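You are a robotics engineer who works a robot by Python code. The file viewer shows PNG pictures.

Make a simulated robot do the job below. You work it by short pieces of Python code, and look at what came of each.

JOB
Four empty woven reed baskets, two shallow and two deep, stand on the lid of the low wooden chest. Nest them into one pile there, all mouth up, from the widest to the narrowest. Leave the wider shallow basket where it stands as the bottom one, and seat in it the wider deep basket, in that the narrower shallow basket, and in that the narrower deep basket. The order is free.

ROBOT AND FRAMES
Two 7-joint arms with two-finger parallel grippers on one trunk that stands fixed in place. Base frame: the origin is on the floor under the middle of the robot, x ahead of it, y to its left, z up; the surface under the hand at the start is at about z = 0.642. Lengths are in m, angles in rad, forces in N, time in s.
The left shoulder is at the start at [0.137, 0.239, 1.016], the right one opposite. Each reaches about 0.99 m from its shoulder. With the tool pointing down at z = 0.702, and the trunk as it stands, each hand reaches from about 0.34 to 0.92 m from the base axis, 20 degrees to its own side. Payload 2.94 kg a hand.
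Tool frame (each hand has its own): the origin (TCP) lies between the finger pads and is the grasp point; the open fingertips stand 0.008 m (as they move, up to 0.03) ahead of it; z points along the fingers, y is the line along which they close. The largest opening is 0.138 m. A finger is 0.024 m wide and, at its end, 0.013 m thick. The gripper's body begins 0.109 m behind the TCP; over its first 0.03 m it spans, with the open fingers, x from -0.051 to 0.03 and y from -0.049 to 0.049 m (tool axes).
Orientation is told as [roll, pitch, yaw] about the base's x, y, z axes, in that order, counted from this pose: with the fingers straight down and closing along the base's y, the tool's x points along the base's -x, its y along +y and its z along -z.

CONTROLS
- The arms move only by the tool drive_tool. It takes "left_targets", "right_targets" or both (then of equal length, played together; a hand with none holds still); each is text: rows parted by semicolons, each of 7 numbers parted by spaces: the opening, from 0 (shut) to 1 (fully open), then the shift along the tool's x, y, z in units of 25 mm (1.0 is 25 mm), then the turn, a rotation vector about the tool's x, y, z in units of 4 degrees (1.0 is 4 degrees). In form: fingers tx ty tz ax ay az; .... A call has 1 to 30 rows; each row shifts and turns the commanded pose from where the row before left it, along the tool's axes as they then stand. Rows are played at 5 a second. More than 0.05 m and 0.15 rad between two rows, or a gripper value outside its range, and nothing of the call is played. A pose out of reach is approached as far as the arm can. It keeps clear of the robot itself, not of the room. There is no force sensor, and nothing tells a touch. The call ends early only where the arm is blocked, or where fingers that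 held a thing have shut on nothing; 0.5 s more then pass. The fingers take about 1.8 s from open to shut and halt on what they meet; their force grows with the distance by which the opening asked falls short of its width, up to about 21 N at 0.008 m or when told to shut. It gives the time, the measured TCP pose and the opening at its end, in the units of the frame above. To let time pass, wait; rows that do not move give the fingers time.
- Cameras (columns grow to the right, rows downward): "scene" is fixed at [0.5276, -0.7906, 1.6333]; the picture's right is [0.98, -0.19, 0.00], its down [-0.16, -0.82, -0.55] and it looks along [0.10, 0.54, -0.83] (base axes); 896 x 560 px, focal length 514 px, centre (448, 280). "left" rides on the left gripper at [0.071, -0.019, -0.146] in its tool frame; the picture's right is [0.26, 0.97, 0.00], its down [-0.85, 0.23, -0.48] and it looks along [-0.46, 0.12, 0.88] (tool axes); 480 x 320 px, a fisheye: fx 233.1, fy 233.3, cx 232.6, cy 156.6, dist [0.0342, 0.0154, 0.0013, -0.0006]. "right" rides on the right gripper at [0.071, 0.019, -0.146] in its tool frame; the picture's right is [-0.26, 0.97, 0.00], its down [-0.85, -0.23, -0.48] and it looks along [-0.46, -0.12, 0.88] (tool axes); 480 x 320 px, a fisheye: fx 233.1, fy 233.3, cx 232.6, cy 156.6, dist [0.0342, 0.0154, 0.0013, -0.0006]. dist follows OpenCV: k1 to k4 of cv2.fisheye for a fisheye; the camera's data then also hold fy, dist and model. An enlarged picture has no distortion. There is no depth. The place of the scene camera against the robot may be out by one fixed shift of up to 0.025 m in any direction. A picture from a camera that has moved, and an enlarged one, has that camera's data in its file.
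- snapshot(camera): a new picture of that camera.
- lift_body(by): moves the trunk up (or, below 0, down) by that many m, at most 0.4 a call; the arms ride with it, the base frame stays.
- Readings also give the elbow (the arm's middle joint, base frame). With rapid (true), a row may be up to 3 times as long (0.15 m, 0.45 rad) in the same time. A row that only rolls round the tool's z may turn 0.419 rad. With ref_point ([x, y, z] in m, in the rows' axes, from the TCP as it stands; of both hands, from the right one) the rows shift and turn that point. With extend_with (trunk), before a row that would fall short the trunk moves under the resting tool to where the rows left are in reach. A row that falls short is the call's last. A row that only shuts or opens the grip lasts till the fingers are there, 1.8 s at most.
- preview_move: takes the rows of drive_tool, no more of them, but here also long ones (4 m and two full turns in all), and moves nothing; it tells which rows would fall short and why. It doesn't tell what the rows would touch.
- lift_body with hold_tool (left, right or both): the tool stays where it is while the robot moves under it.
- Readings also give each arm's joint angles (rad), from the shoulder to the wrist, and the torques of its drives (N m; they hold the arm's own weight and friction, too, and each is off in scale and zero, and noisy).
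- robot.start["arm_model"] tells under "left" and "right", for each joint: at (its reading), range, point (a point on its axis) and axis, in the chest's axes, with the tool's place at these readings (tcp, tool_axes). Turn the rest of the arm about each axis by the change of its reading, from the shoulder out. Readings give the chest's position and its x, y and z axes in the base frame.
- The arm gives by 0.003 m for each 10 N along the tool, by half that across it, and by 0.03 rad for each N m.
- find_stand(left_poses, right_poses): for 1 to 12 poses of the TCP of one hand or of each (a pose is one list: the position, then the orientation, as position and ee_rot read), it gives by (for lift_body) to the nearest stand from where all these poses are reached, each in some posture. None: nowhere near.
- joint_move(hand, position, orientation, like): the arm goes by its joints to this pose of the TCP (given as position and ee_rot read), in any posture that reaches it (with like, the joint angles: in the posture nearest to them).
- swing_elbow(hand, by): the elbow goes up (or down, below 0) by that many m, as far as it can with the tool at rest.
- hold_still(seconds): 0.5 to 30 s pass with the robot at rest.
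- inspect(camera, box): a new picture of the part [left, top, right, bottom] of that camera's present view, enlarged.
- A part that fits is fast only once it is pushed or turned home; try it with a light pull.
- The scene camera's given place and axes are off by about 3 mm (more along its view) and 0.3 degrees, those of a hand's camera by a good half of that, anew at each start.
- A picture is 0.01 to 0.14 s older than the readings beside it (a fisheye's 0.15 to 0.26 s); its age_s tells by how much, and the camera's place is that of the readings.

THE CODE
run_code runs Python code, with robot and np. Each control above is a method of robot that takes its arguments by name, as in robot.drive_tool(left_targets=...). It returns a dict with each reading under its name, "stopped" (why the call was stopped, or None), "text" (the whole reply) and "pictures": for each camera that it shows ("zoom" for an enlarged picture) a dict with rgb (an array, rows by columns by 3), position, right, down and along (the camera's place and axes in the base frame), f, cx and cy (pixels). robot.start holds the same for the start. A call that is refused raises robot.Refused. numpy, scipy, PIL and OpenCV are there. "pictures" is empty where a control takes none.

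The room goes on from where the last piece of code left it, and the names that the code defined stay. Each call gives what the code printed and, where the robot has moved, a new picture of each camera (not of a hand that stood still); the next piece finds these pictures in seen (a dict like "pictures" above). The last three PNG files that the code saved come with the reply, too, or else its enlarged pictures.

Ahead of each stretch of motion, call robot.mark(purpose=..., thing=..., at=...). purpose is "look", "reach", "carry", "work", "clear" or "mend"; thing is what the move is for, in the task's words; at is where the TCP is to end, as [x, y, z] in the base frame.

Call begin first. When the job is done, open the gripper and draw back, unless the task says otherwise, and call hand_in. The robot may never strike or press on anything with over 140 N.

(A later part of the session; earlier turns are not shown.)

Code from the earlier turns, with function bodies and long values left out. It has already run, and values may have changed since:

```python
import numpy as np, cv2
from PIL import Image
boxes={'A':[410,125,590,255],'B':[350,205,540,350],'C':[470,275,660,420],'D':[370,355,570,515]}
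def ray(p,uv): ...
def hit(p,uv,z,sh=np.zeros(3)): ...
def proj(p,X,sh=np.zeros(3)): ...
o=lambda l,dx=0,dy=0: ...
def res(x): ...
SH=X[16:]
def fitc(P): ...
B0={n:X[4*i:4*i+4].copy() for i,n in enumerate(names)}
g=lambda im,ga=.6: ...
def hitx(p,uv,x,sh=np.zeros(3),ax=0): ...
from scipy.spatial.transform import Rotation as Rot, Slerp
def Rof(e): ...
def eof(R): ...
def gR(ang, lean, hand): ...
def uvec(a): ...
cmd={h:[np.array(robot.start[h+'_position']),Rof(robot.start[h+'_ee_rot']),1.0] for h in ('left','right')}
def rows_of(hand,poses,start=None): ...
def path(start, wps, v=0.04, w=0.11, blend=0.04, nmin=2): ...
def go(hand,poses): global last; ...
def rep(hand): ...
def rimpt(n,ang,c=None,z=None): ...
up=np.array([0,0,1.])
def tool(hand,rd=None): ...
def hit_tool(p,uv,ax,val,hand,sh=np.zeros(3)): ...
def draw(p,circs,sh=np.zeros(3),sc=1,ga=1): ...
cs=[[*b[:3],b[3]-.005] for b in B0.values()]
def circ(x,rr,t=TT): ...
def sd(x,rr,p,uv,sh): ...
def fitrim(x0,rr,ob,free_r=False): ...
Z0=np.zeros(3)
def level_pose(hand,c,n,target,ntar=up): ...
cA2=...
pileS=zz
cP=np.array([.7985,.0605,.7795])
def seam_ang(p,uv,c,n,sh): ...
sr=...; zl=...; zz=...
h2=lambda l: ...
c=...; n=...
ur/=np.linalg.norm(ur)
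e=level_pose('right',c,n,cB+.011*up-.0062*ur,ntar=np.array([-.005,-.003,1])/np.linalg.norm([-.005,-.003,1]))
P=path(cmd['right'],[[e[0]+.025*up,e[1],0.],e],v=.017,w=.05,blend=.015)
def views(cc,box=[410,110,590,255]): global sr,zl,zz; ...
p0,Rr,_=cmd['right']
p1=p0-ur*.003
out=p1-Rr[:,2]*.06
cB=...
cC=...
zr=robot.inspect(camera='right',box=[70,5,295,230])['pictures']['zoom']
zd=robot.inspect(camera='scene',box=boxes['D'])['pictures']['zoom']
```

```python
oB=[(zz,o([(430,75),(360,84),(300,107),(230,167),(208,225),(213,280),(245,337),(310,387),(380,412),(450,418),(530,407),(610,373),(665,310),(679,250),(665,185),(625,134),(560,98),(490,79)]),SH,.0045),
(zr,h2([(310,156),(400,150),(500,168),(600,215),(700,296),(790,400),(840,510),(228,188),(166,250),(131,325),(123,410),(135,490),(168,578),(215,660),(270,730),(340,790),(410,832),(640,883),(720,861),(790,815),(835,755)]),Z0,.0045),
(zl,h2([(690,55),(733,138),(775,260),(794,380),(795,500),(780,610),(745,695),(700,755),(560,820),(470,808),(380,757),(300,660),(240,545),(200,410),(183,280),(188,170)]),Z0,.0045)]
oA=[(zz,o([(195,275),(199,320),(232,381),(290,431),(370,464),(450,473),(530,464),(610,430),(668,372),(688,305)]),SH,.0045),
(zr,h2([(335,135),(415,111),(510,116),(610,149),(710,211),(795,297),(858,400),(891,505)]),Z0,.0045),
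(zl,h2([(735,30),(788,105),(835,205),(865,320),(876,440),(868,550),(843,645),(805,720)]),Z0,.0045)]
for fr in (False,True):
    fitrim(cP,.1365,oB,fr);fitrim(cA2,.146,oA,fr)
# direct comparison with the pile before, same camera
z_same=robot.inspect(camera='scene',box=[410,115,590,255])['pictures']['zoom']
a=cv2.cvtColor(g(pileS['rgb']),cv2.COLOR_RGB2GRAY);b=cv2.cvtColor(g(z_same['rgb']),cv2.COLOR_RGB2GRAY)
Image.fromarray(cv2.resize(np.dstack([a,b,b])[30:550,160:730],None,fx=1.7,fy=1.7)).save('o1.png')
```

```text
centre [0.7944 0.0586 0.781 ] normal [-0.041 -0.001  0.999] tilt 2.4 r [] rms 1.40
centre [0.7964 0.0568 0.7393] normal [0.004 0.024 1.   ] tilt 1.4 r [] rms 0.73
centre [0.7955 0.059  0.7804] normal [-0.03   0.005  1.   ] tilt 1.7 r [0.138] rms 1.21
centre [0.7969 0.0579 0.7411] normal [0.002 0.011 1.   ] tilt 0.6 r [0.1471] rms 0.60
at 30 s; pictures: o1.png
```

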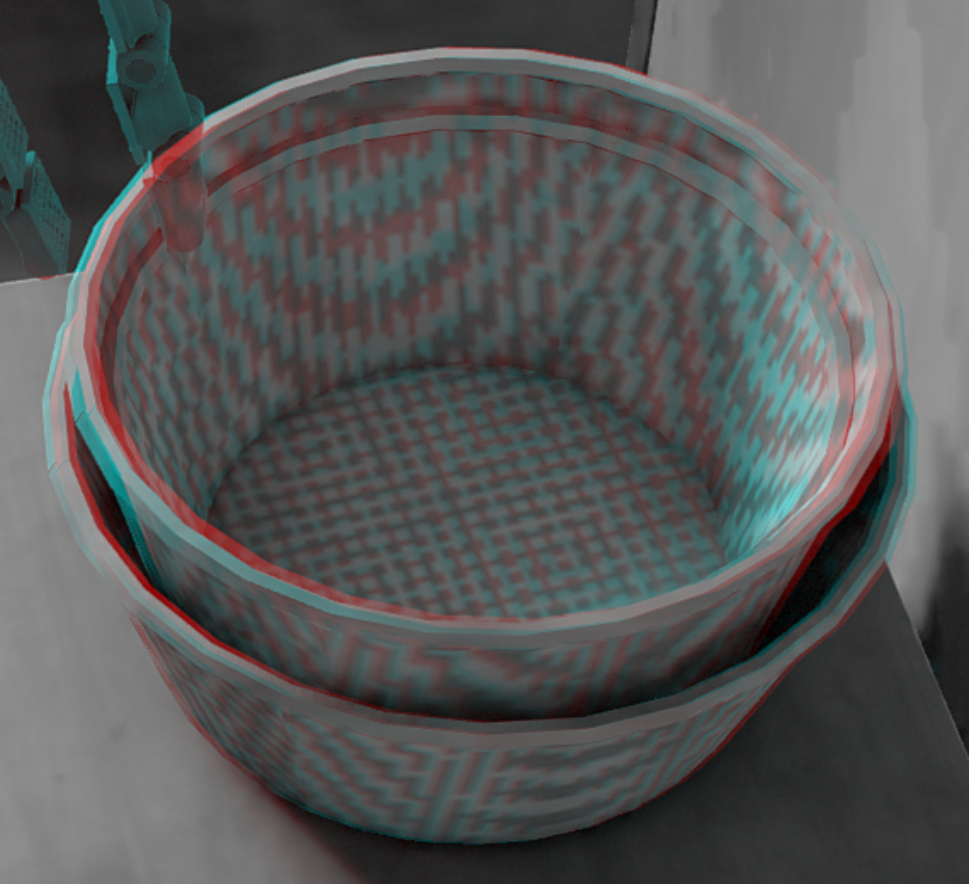

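```python
aD=163;RD=gR(aD,13,'left');gD=rimpt('D',aD)-.002*uvec(aD);tD=gD-RD[:,2]*.005
P=path(cmd['right'],[[tD-RD[:,2]*.085,RD,.36],[tD,RD,.25]],v=.04,blend=.035)
print(np.array([p[0] for p in P]).round(3))
pv=robot.preview_move(right_targets=rows_of('right',P))['text'];print(pv)
if pv.startswith('every row'):
    robot.mark(purpose='reach',thing='the narrower deep basket',at=tD.tolist())
    go('right',P+[[tD,RD,0.]])
    sr=robot.snapshot(camera='right')['pictures']['right']
    zz=robot.inspect(camera='scene',box=[360,345,570,520])['pictures']['zoom']
    Image.fromarray(draw(zz,cs[3:],SH,ga=.8)).save('o1.png')
    Image.fromarray(draw(sr,cs[3:],sc=2,ga=.8)).save('o2.png')
```

```text
[[ 0.663  0.059  0.859]
 [ 0.654  0.034  0.859]
 [ 0.641 -0.003  0.859]
 [ 0.627 -0.04   0.859]
 [ 0.614 -0.077  0.86 ]
 [ 0.601 -0.114  0.86 ]
 [ 0.587 -0.151  0.86 ]
 [ 0.574 -0.188  0.86 ]
 [ 0.561 -0.225  0.86 ]
 [ 0.547 -0.262  0.86 ]
 [ 0.534 -0.299  0.86 ]
 [ 0.52  -0.336  0.86 ]
 [ 0.507 -0.373  0.861]
 [ 0.494 -0.411  0.861]
 [ 0.48  -0.448  0.861]
 [ 0.474 -0.474  0.849]
 [ 0.479 -0.482  0.816]
 [ 0.484 -0.484  0.791]
 [ 0.487 -0.484  0.778]]
every row is in reach
time: 34.6
left_position: [0.6, 0.2608, 0.9097]
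left_ee_rot: [-0.439, -0.007, 0.875]
left_grip_width: 0.0827
left_joint angles: [1.707, 1.693, -1.117, 2.314, 1.782, -1.176, 1.95]
left_joint torques: [13.14, 4.7, 9.76, -5.86, -1.91, 0.88, 0.28]
left_elbow: [0.2618, 0.5788, 1.1118]
right_position: [0.4869, -0.4841, 0.7781]
right_ee_rot: [-0.224, 0.0, 1.275]
right_grip_width: 0.0048
right_joint angles: [1.122, 2.128, -1.084, 2.429, 1.564, -1.014, -0.534]
right_joint torques: [8.53, 7.8, 7.93, -4.27, -1.78, 0.1, 0.08]
right_elbow: [0.1175, -0.5845, 1.1583]
right joints allow a turn about the tool's z of: [3.491, -2.443]
trunk travel left (down, up): [-0.167, 0.567]
chest position: [0.0923, 0.0002, 0.9952]
chest axes: [[0.9672, 0.0, -0.2539], [0.0, 1.0, 0.0001], [0.2539, -0.0001, 0.9672]]
right err mm [-0.3  0.4  0. ] deg [0.05 0.16 0.05]
at 35 s; pictures: scene, right, o1.png, o2.png
```

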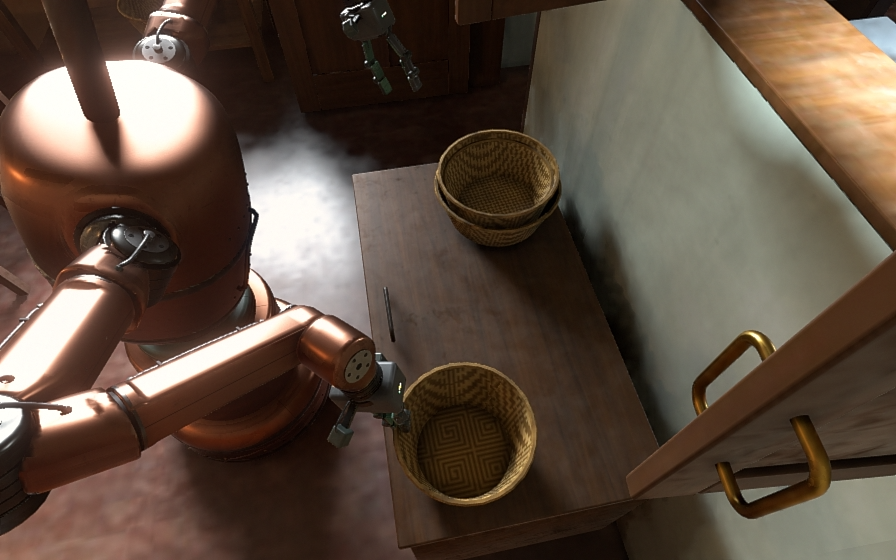

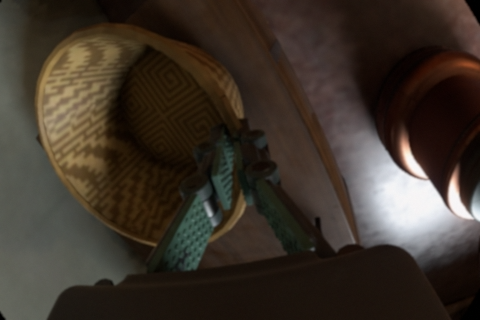

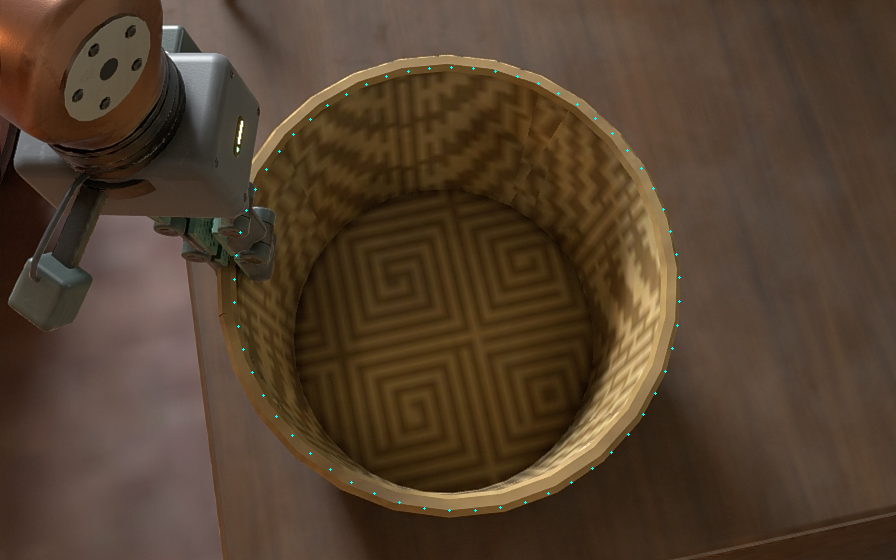

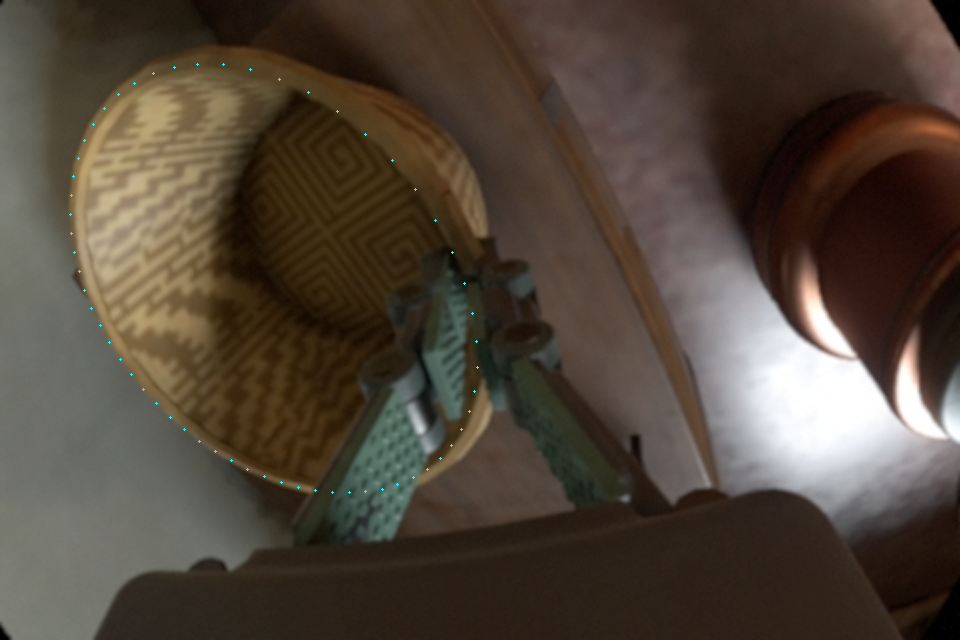

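```python
c,n=fitrim(B0['D'],.1172,[(zz,o([(450,55),(380,64),(315,97),(265,145),(219,300),(226,355),(255,425),(315,482),(385,512),(450,518),(530,503),(600,458),(655,388),(677,300),(670,220),(635,150),(580,95),(515,65)]),SH,.0045),
(sr,h2([(215,45),(155,61),(110,100),(83,150),(73,215),(84,285),(115,355),(165,417),(225,460),(290,488),(440,473),(485,430),(455,192),(410,140),(350,92),(280,55)]),Z0,.0045)])
Pt,Rt=tool('right');print('in tool',(c-Pt)@Rt,n@Rt)
cQ=np.array([.7958,.059,.7795])
e=level_pose('right',c,n,cQ+.095*up)
Qz=Rot.from_euler('z',4,degrees=True).as_matrix();e=[cQ+Qz@(e[0]-cQ),Qz@e[1],0.];print(e[0],eof(e[1]))
R22=gR(167,22,'left')
wps=[[tD+[0,.0,.05],RD,0],[np.array([.575,-.26,.94]),R22,0],[np.array([.635,-.05,.942]),R22,0],[np.r_[e[0][0]-.018,e[0][1]+.004,.942],R22,0],e]
P=path(cmd['right'],wps,v=.037,blend=.03)
print(np.array([np.r_[p[0],p[0]-p[1][:,2]*.257] for p in P]).round(3),len(P))
pv=robot.preview_move(right_targets=rows_of('right',P))['text'];print(pv)
if pv.startswith('every row'):
    robot.mark(purpose='carry',thing='the narrower deep basket',at=(e[0]-.073*up).tolist())
    go('right',P)
    views([[*cQ,.1365],[*(cQ+.095*up),.1172]],[400,85,600,250])
```

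```text
centre [ 0.5938 -0.5154  0.7697] normal [-0.017 -0.009  1.   ] tilt 1.1 r [] rms 1.23
in tool [-0.00119044 -0.10675135  0.03290834] [ 0.01331908 -0.20839799 -0.97795341]
[0.68747096 0.08254508 0.88444174] [-0.21286053  0.01333225  1.34399707]
[[ 0.487 -0.484  0.79   0.432 -0.468  1.041]
 [ 0.488 -0.482  0.813  0.432 -0.465  1.064]
 [ 0.495 -0.464  0.838  0.436 -0.447  1.087]
 [ 0.507 -0.434  0.853  0.443 -0.415  1.102]
 [ 0.519 -0.402  0.869  0.45  -0.383  1.116]
 [ 0.531 -0.371  0.884  0.457 -0.352  1.13 ]
 [ 0.544 -0.34   0.9    0.463 -0.32   1.143]
 [ 0.556 -0.309  0.915  0.47  -0.288  1.157]
 [ 0.568 -0.278  0.931  0.477 -0.257  1.17 ]
 [ 0.579 -0.245  0.939  0.486 -0.224  1.178]
 [ 0.589 -0.21   0.94   0.495 -0.188  1.179]
 [ 0.599 -0.175  0.941  0.506 -0.153  1.179]
 [ 0.609 -0.139  0.941  0.516 -0.118  1.179]
 [ 0.62  -0.104  0.941  0.526 -0.082  1.18 ]
 [ 0.63  -0.069  0.942  0.536 -0.047  1.18 ]
 [ 0.639 -0.033  0.942  0.545 -0.011  1.18 ]
 [ 0.648  0.003  0.942  0.554  0.024  1.18 ]
 [ 0.657  0.038  0.942  0.563  0.06   1.18 ]
 [ 0.666  0.071  0.939  0.574  0.092  1.178]
 [ 0.677  0.084  0.919  0.599  0.104  1.163]
 [ 0.684  0.083  0.896  0.623  0.1    1.145]
 [ 0.687  0.083  0.884  0.635  0.098  1.136]] 22
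every row is in reach
time: 36.7
left_position: [0.5999, 0.2606, 0.9099]
left_ee_rot: [-0.439, -0.007, 0.875]
left_grip_width: 0.0827
left_joint angles: [1.707, 1.691, -1.117, 2.316, 1.78, -1.176, 1.95]
left_joint torques: [12.63, 4.45, 10.03, -5.76, -1.77, 1.01, 0.25]
left_elbow: [0.2618, 0.5788, 1.1118]
right_position: [0.5518, -0.3176, 0.9102]
right_ee_rot: [-0.344, 0.003, 1.327]
right_grip_width: 0.0
right_joint angles: [1.459, 1.662, -0.756, 2.456, 1.662, -1.607, -0.131]
right_joint torques: [13.93, 5.7, 8.06, -5.37, -2.34, 0.13, 0.14]
right_elbow: [0.2638, -0.5823, 1.0939]
right joints allow a turn about the tool's z of: [3.142, -2.793]
trunk travel left (down, up): [-0.167, 0.567]
chest position: [0.0919, 0.0001, 0.9955]
chest axes: [[0.9674, -0.0001, -0.2534], [0.0002, 1.0, 0.0002], [0.2534, -0.0002, 0.9674]]
stopped in row 8 (right hand): the held thing left the tool; the commanded pose is now the measured one
right err mm [-135.7 -400.1   25.8] deg [-1.18 -7.44 -0.91]
at 37 s; pictures: scene, right, o3.png, o2.png, o1.png
```

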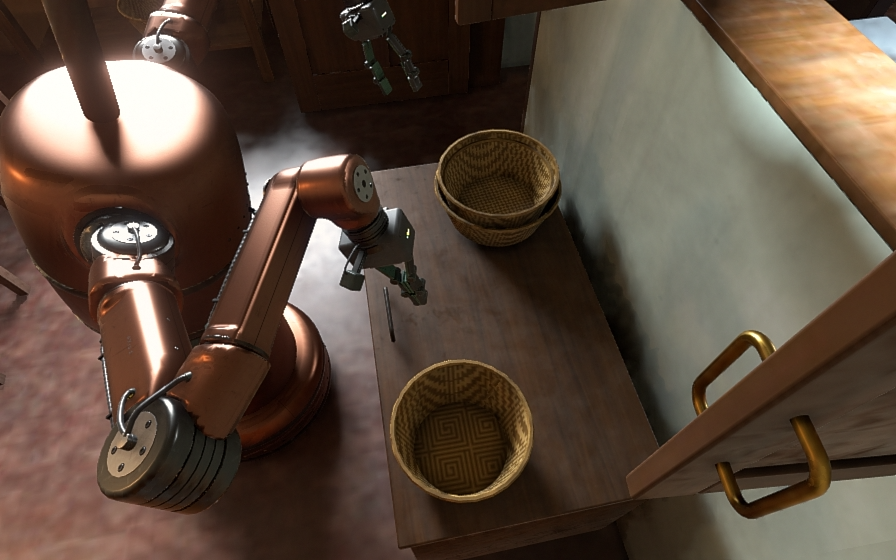

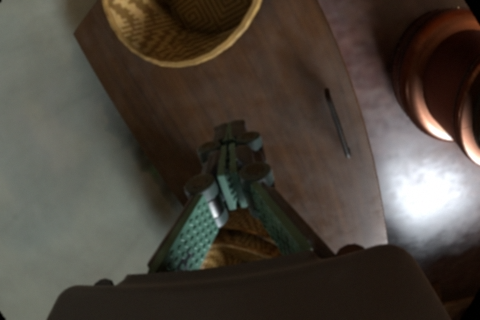

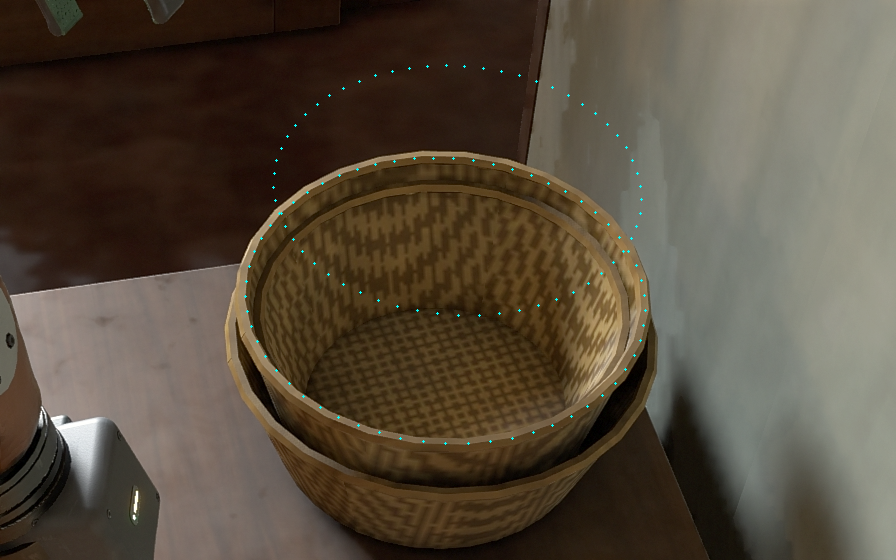

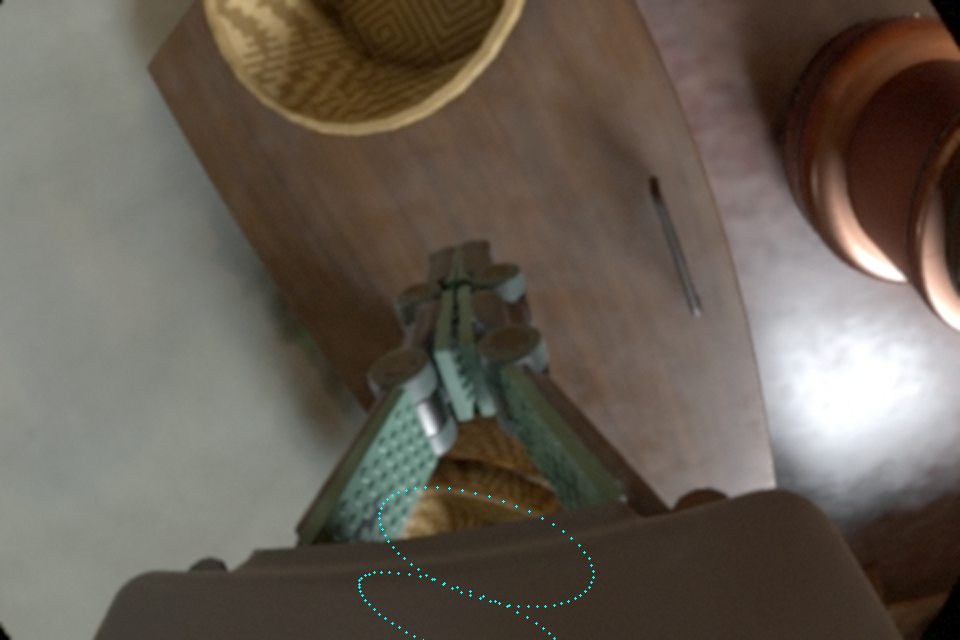

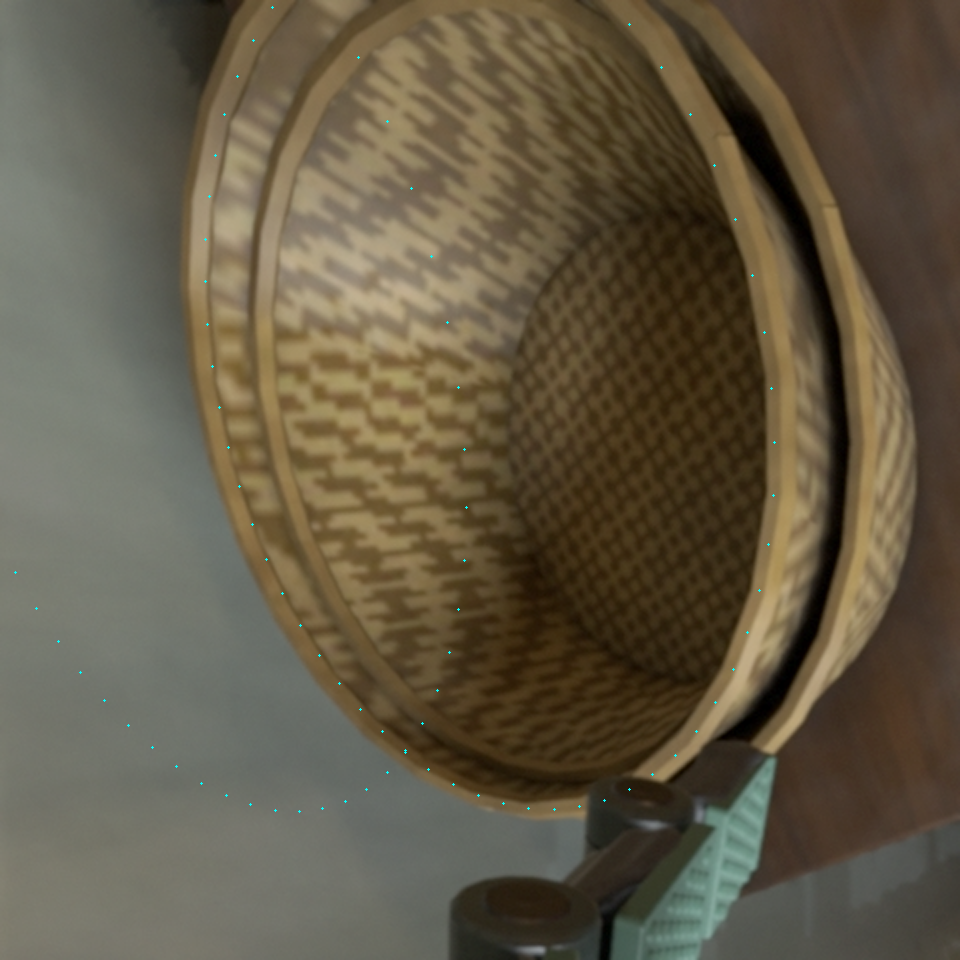

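```python
Pt,Rt=tool('right');cmd['right']=[Pt,Rt,0.]
zz=robot.inspect(camera='scene',box=[360,345,570,520])['pictures']['zoom']
Image.fromarray(draw(zz,cs[3:],SH,ga=.8)).save('o1.png')
zr=robot.inspect(camera='right',box=[95,0,270,90])['pictures']['zoom']
Image.fromarray(draw(zr,cs[3:],sc=2,ga=.8)).save('o2.png')
```

```text
at 37 s; pictures: o1.png, o2.png
```

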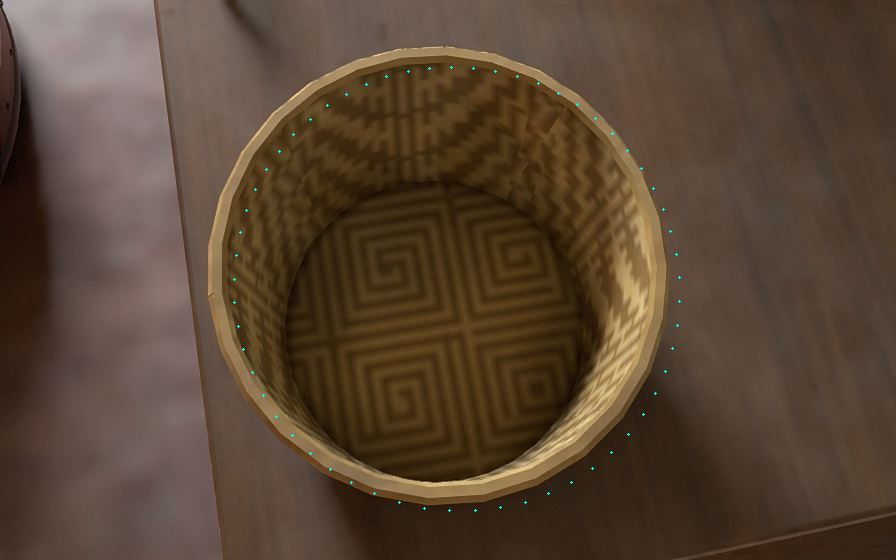

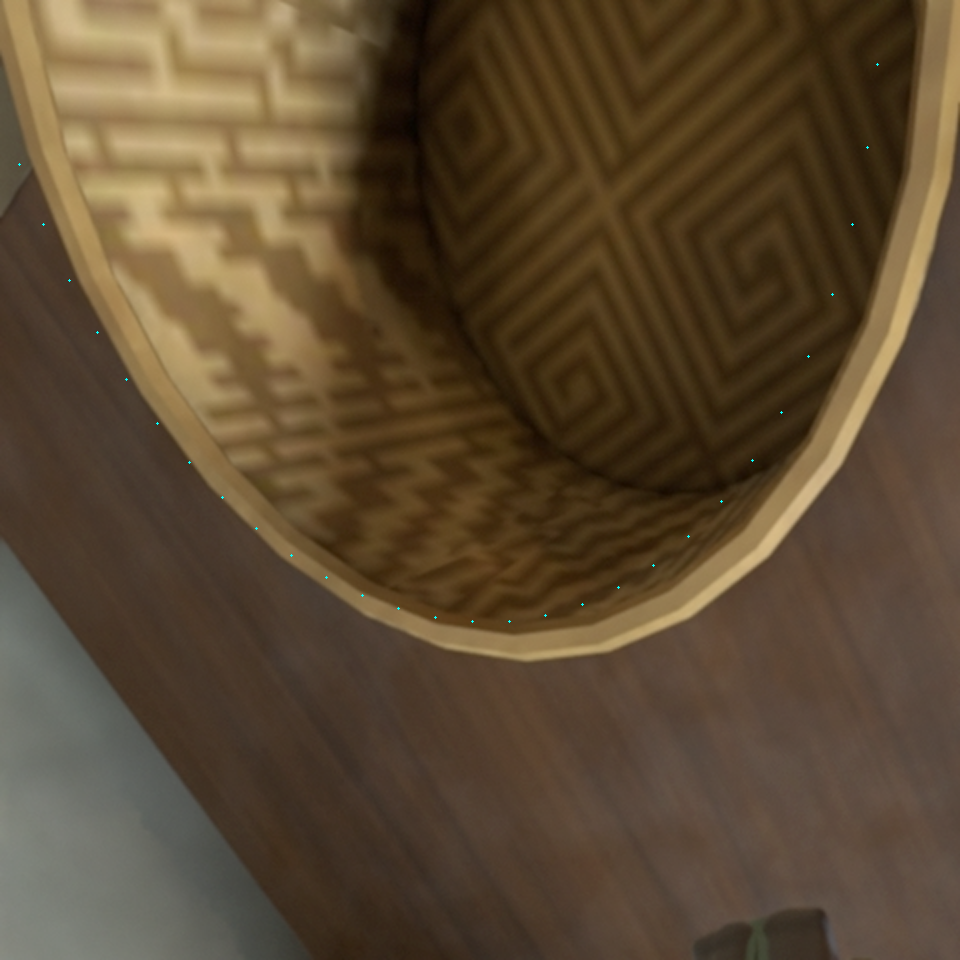

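```python
cD,nD=fitrim(B0['D'],.1172,[(zz,o([(440,46),(370,54),(305,85),(255,133),(220,195),(208,280),(216,345),(245,412),(305,468),(375,498),(440,505),(520,490),(590,448),(643,380),(666,290),(660,215),(626,143),(572,87),(505,55)]),SH,.0045),
(zr,h2([(3,70),(45,215),(100,335),(165,435),(245,527),(340,603),(440,649),(525,661),(610,652),(690,618),(770,558),(842,466),(902,343),(946,195)]),Z0,.0045)])
sD=seam_ang(zz,(211,294),cD,nD,SH);print(sD)
aD=sD-18;RD=gR(aD,12.5,'left');gD=cD+.1115*uvec(aD);tD=gD+RD[:,2]*.016
P=path(cmd['right'],[[gD-RD[:,2]*.075,RD,.36],[tD,RD,.25]],v=.035,blend=.03)
print(np.array([np.r_[p[0],p[2]] for p in P]).round(3))
pv=robot.preview_move(right_targets=rows_of('right',P))['text'];print(pv)
if pv.startswith('every row') and abs(cD[2]-.771)<.004 and abs(sD-180)<8:
    robot.mark(purpose='mend',thing='the narrower deep basket',at=tD.tolist())
    go('right',P+[[tD,RD,0.]]*3)
    sr=robot.snapshot(camera='right')['pictures']['right']
    zz=robot.inspect(camera='scene',box=[360,345,570,520])['pictures']['zoom']
    Image.fromarray(draw(zz,[[*cD,.1172]],SH,ga=.8)).save('o1.png')
    Image.fromarray(draw(sr,[[*cD,.1172]],sc=2,ga=.8)).save('o2.png')
    zr=robot.inspect(camera='right',box=[180,95,300,215])['pictures']['zoom']
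    Image.fromarray(draw(zr,[],sc=2,ga=.6)).save('o3.png')
```

```text
centre [ 0.5889 -0.5083  0.7706] normal [-0.053 -0.018  0.998] tilt 3.2 r [] rms 0.73
177.81665280668025
[[ 0.547 -0.327  0.906  0.023]
 [ 0.536 -0.345  0.898  0.068]
 [ 0.521 -0.373  0.885  0.135]
 [ 0.505 -0.4    0.873  0.203]
 [ 0.49  -0.428  0.86   0.27 ]
 [ 0.476 -0.453  0.846  0.327]
 [ 0.474 -0.466  0.821  0.33 ]
 [ 0.481 -0.469  0.788  0.291]
 [ 0.485 -0.47   0.766  0.264]
 [ 0.488 -0.471  0.755  0.25 ]]
every row is in reach
time: 40.4
left_position: [0.6001, 0.2609, 0.9097]
left_ee_rot: [-0.439, -0.007, 0.875]
left_grip_width: 0.0827
left_joint angles: [1.705, 1.691, -1.117, 2.314, 1.78, -1.176, 1.95]
left_joint torques: [13.68, 4.26, 9.86, -5.64, -1.9, 0.9, 0.24]
left_elbow: [0.2618, 0.5788, 1.1118]
right_position: [0.4849, -0.4715, 0.7561]
right_ee_rot: [-0.21, 0.001, 1.222]
right_grip_width: 0.0048
right_joint angles: [1.052, 2.08, -1.066, 2.454, 1.477, -1.009, -0.394]
right_joint torques: [8.6, 8.26, 7.53, -2.41, -1.86, 0.13, 0.17]
right_elbow: [0.1345, -0.5908, 1.1491]
right joints allow a turn about the tool's z of: [3.316, -2.618]
trunk travel left (down, up): [-0.167, 0.567]
chest position: [0.0922, 0.0002, 0.9955]
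chest axes: [[0.9673, 0.0, -0.2536], [0.0, 1.0, 0.0001], [0.2536, -0.0001, 0.9673]]
right err mm [-2.6 -0.5  1.1] deg [0.11 0.46 0.2 ]
at 40 s; pictures: scene, right, o1.png, o2.png, o3.png
```

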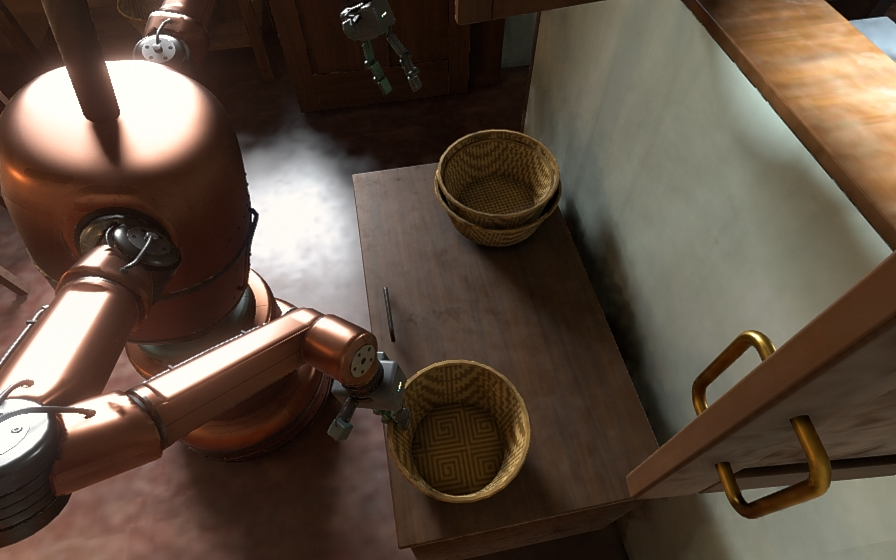

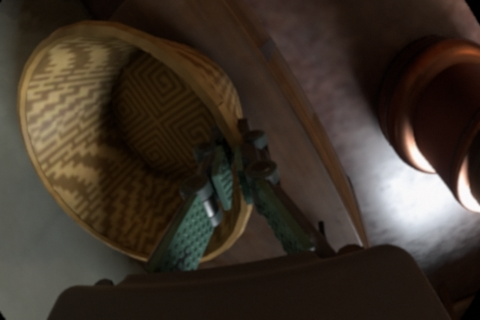

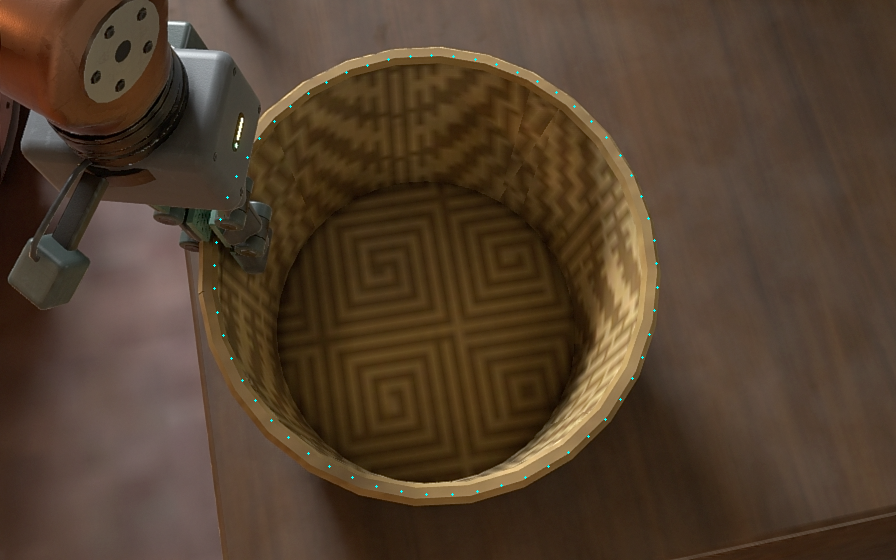

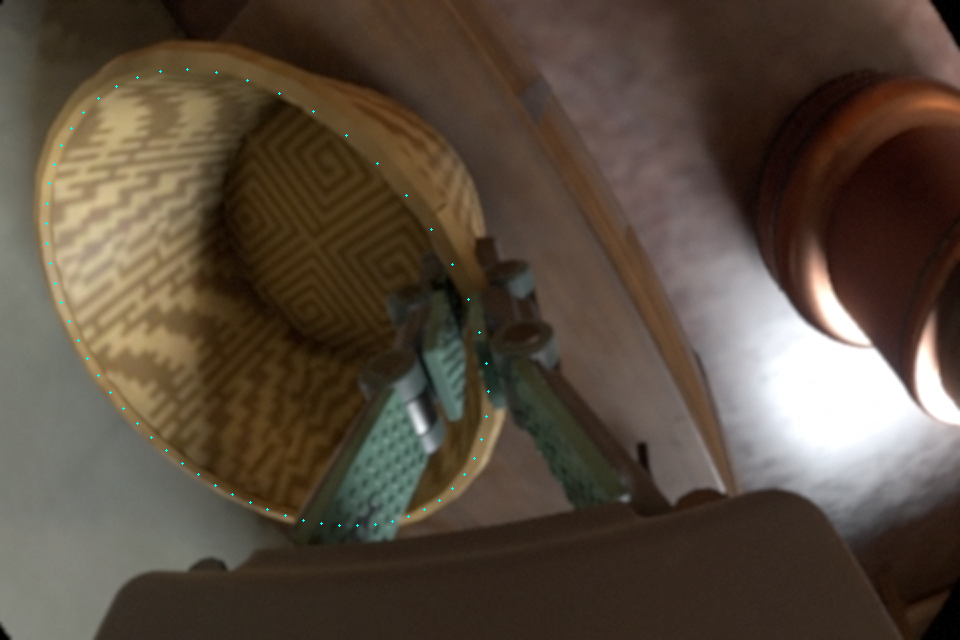

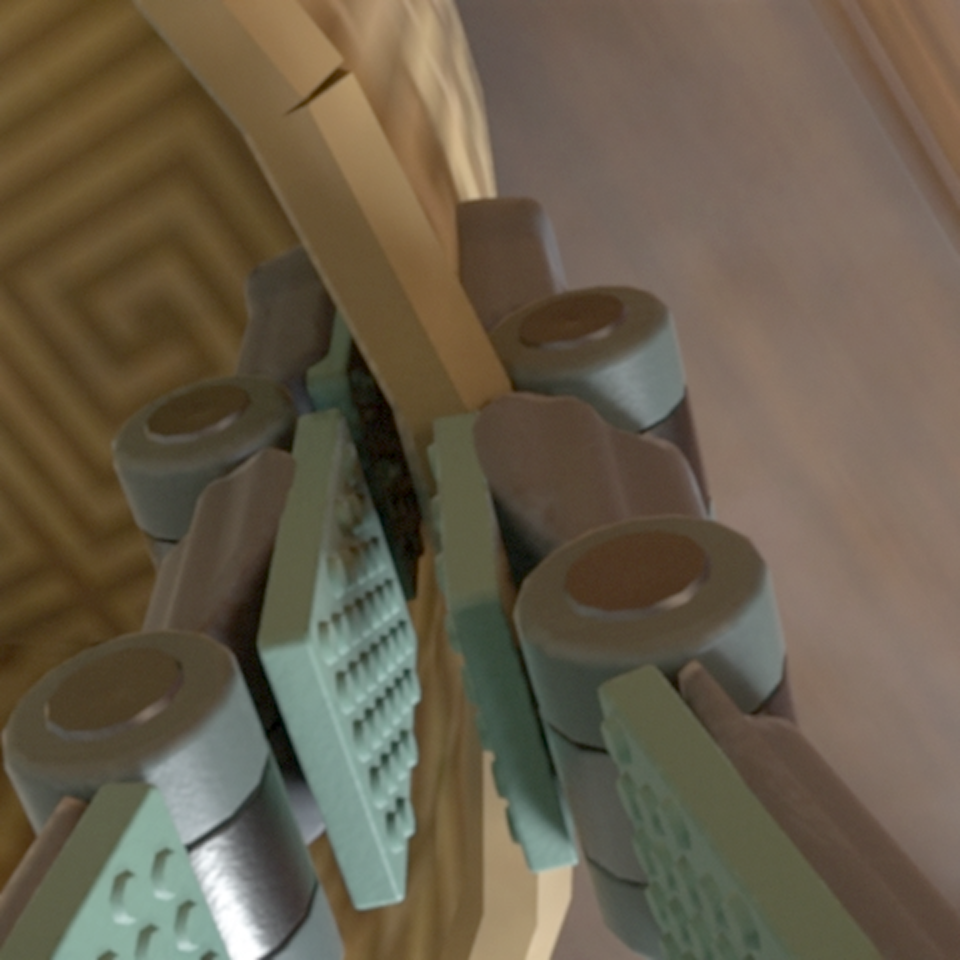

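```python
before=sr
robot.mark(purpose='carry',thing='the narrower deep basket',at=[.692,.082,.795])
go('right',[[tD+h*up,RD,0.] for h in (.004,.011,.021,.032,.04)])
sr=robot.snapshot(camera='right')['pictures']['right']
zz=robot.inspect(camera='scene',box=[360,335,570,510])['pictures']['zoom']
Image.fromarray(draw(zz,[[*(cD+.04*up),.1172]],SH,ga=.8)).save('o1.png')
Image.fromarray(draw(sr,[[*(cD+.04*up),.1172]],sc=2,ga=.8)).save('o2.png')
a=cv2.cvtColor(g(before['rgb']),cv2.COLOR_RGB2GRAY);b=cv2.cvtColor(g(sr['rgb']),cv2.COLOR_RGB2GRAY)
Image.fromarray(cv2.resize(np.dstack([a,b,b]),None,fx=2,fy=2)).save('o3.png')
```

```text
time: 42.0
left_position: [0.6001, 0.2606, 0.9096]
left_ee_rot: [-0.439, -0.007, 0.875]
left_grip_width: 0.0827
left_joint angles: [1.703, 1.691, -1.119, 2.314, 1.778, -1.175, 1.95]
left_joint torques: [13.97, 4.25, 10.0, -5.87, -1.9, 0.86, 0.31]
left_elbow: [0.2611, 0.5825, 1.1166]
right_position: [0.4858, -0.4709, 0.7953]
right_ee_rot: [-0.214, -0.001, 1.221]
right_grip_width: 0.0048
right_joint angles: [1.159, 2.117, -1.045, 2.449, 1.6, -1.087, -0.454]
right_joint torques: [8.73, 7.73, 8.79, -4.75, -2.16, 0.13, 0.14]
right_elbow: [0.1177, -0.5854, 1.155]
right joints allow a turn about the tool's z of: [3.316, -2.443]
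trunk travel left (down, up): [-0.167, 0.567]
chest position: [0.092, 0.0001, 0.9972]
chest axes: [[0.9675, 0.0001, -0.2529], [0.0, 1.0, 0.0002], [0.2529, -0.0002, 0.9675]]
right err mm [-1.7  0.1  0.3] deg [0.14 0.2  0.14]
at 42 s; pictures: scene, right, o1.png, o2.png, o3.png
```

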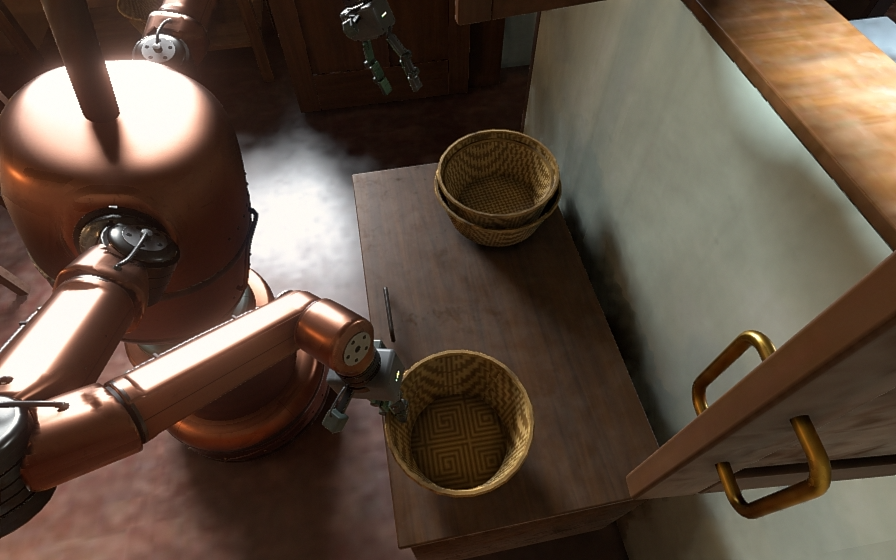

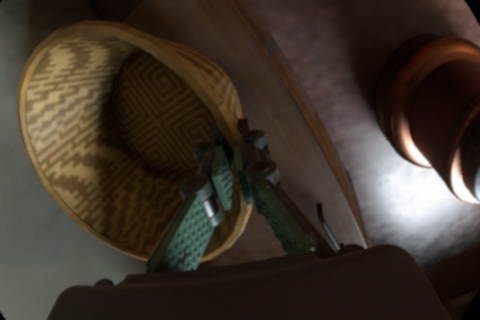

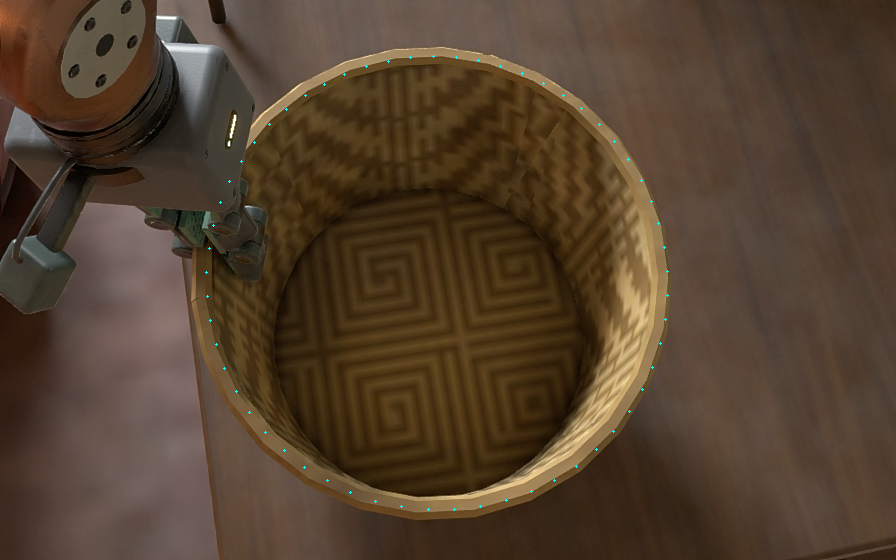

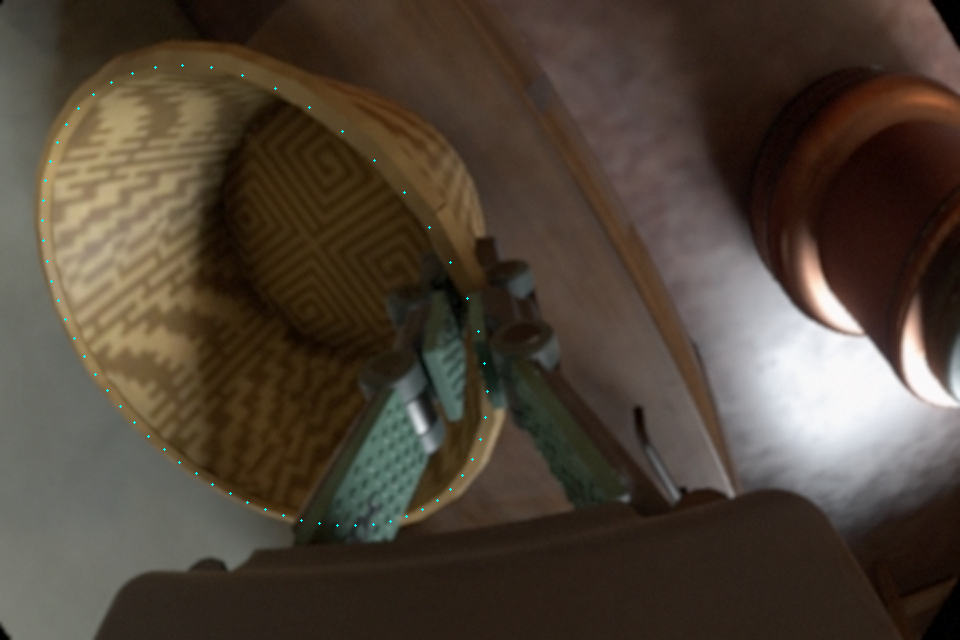

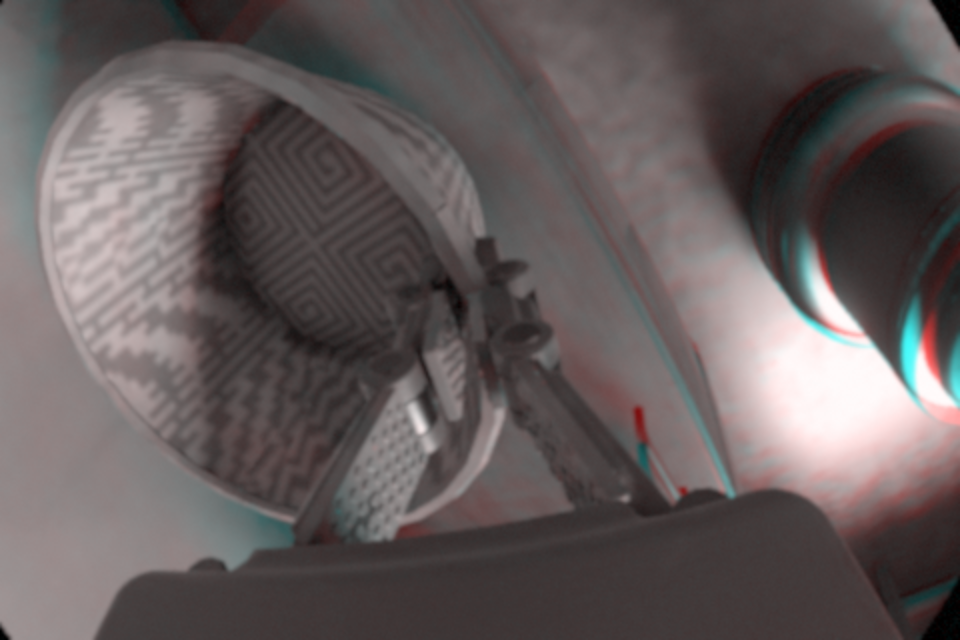

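```python
c,n=fitrim(cD+.04*up,.1172,[(zz,o([(435,47),(365,55),(300,84),(255,122),(191,270),(198,345),(228,418),(290,480),(360,512),(430,520),(510,506),(585,463),(642,390),(667,300),(662,222),(628,148),(570,88),(500,56)]),SH,.0045),
(sr,h2([(180,40),(120,56),(72,97),(45,150),(37,215),(48,290),(80,365),(135,432),(200,482),(270,515),(440,508),(485,467),(452,203),(405,140),(340,92),(250,50)]),Z0,.0045)])
Pt,Rt=tool('right');inD=((c-Pt)@Rt,n@Rt);print('in tool',inD)
e=level_pose('right',c,n,cQ+.095*up)
Qz=Rot.from_euler('z',7,degrees=True).as_matrix();e=[cQ+Qz@(e[0]-cQ),Qz@e[1],0.];print(e[0],eof(e[1]))
wps=[[np.array([.575,-.26,.92]),R22,0],[np.array([.638,-.05,.922]),R22,0],[np.r_[e[0][0]-.016,e[0][1]+.004,.922],R22,0],e]
P=path(cmd['right'],wps,v=.033,blend=.03)
pv=robot.preview_move(right_targets=rows_of('right',P))['text'];print(pv,len(P))
if pv.startswith('every row') and n[2]>.997:
    go('right',P)
    views([[*cQ,.1365],[*(cQ+.095*up),.1172]],[400,85,600,250])
```

```text
centre [ 0.5848 -0.5075  0.8095] normal [-0.021  0.003  1.   ] tilt 1.2 r [] rms 1.03
in tool (array([ 0.00046543, -0.1061907 ,  0.00850727]), array([ 0.00372361, -0.19187868, -0.98141159]))
[0.69450012 0.08335423 0.86213363] [-0.19725518  0.00477505  1.34075344]
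every row is in reach 23
time: 47.1
left_position: [0.6002, 0.2613, 0.9097]
left_ee_rot: [-0.439, -0.007, 0.875]
left_grip_width: 0.0827
left_joint angles: [1.709, 1.693, -1.115, 2.316, 1.782, -1.178, 1.95]
left_joint torques: [13.2, 3.89, 9.7, -6.31, -1.86, 0.92, 0.25]
left_elbow: [0.2618, 0.5823, 1.1115]
right_position: [0.6931, 0.0844, 0.8626]
right_ee_rot: [-0.195, 0.008, 1.349]
right_grip_width: 0.0048
right_joint angles: [1.955, 0.482, -1.246, 1.506, 1.532, -1.663, 0.087]
right_joint torques: [29.37, 4.8, 9.46, -1.22, -2.62, -0.02, 0.23]
right_elbow: [0.5075, -0.2306, 1.0769]
right joints allow a turn about the tool's z of: [2.967, -2.967]
trunk travel left (down, up): [-0.167, 0.567]
chest position: [0.092, 0.0002, 0.9951]
chest axes: [[0.967, -0.0001, -0.2549], [0.0, 1.0, -0.0004], [0.2549, 0.0004, 0.967]]
right err mm [-1.4  1.   0.5] deg [-0.15  0.17  0.47]
at 47 s; pictures: scene, right, o3.png, o2.png, o1.png
```

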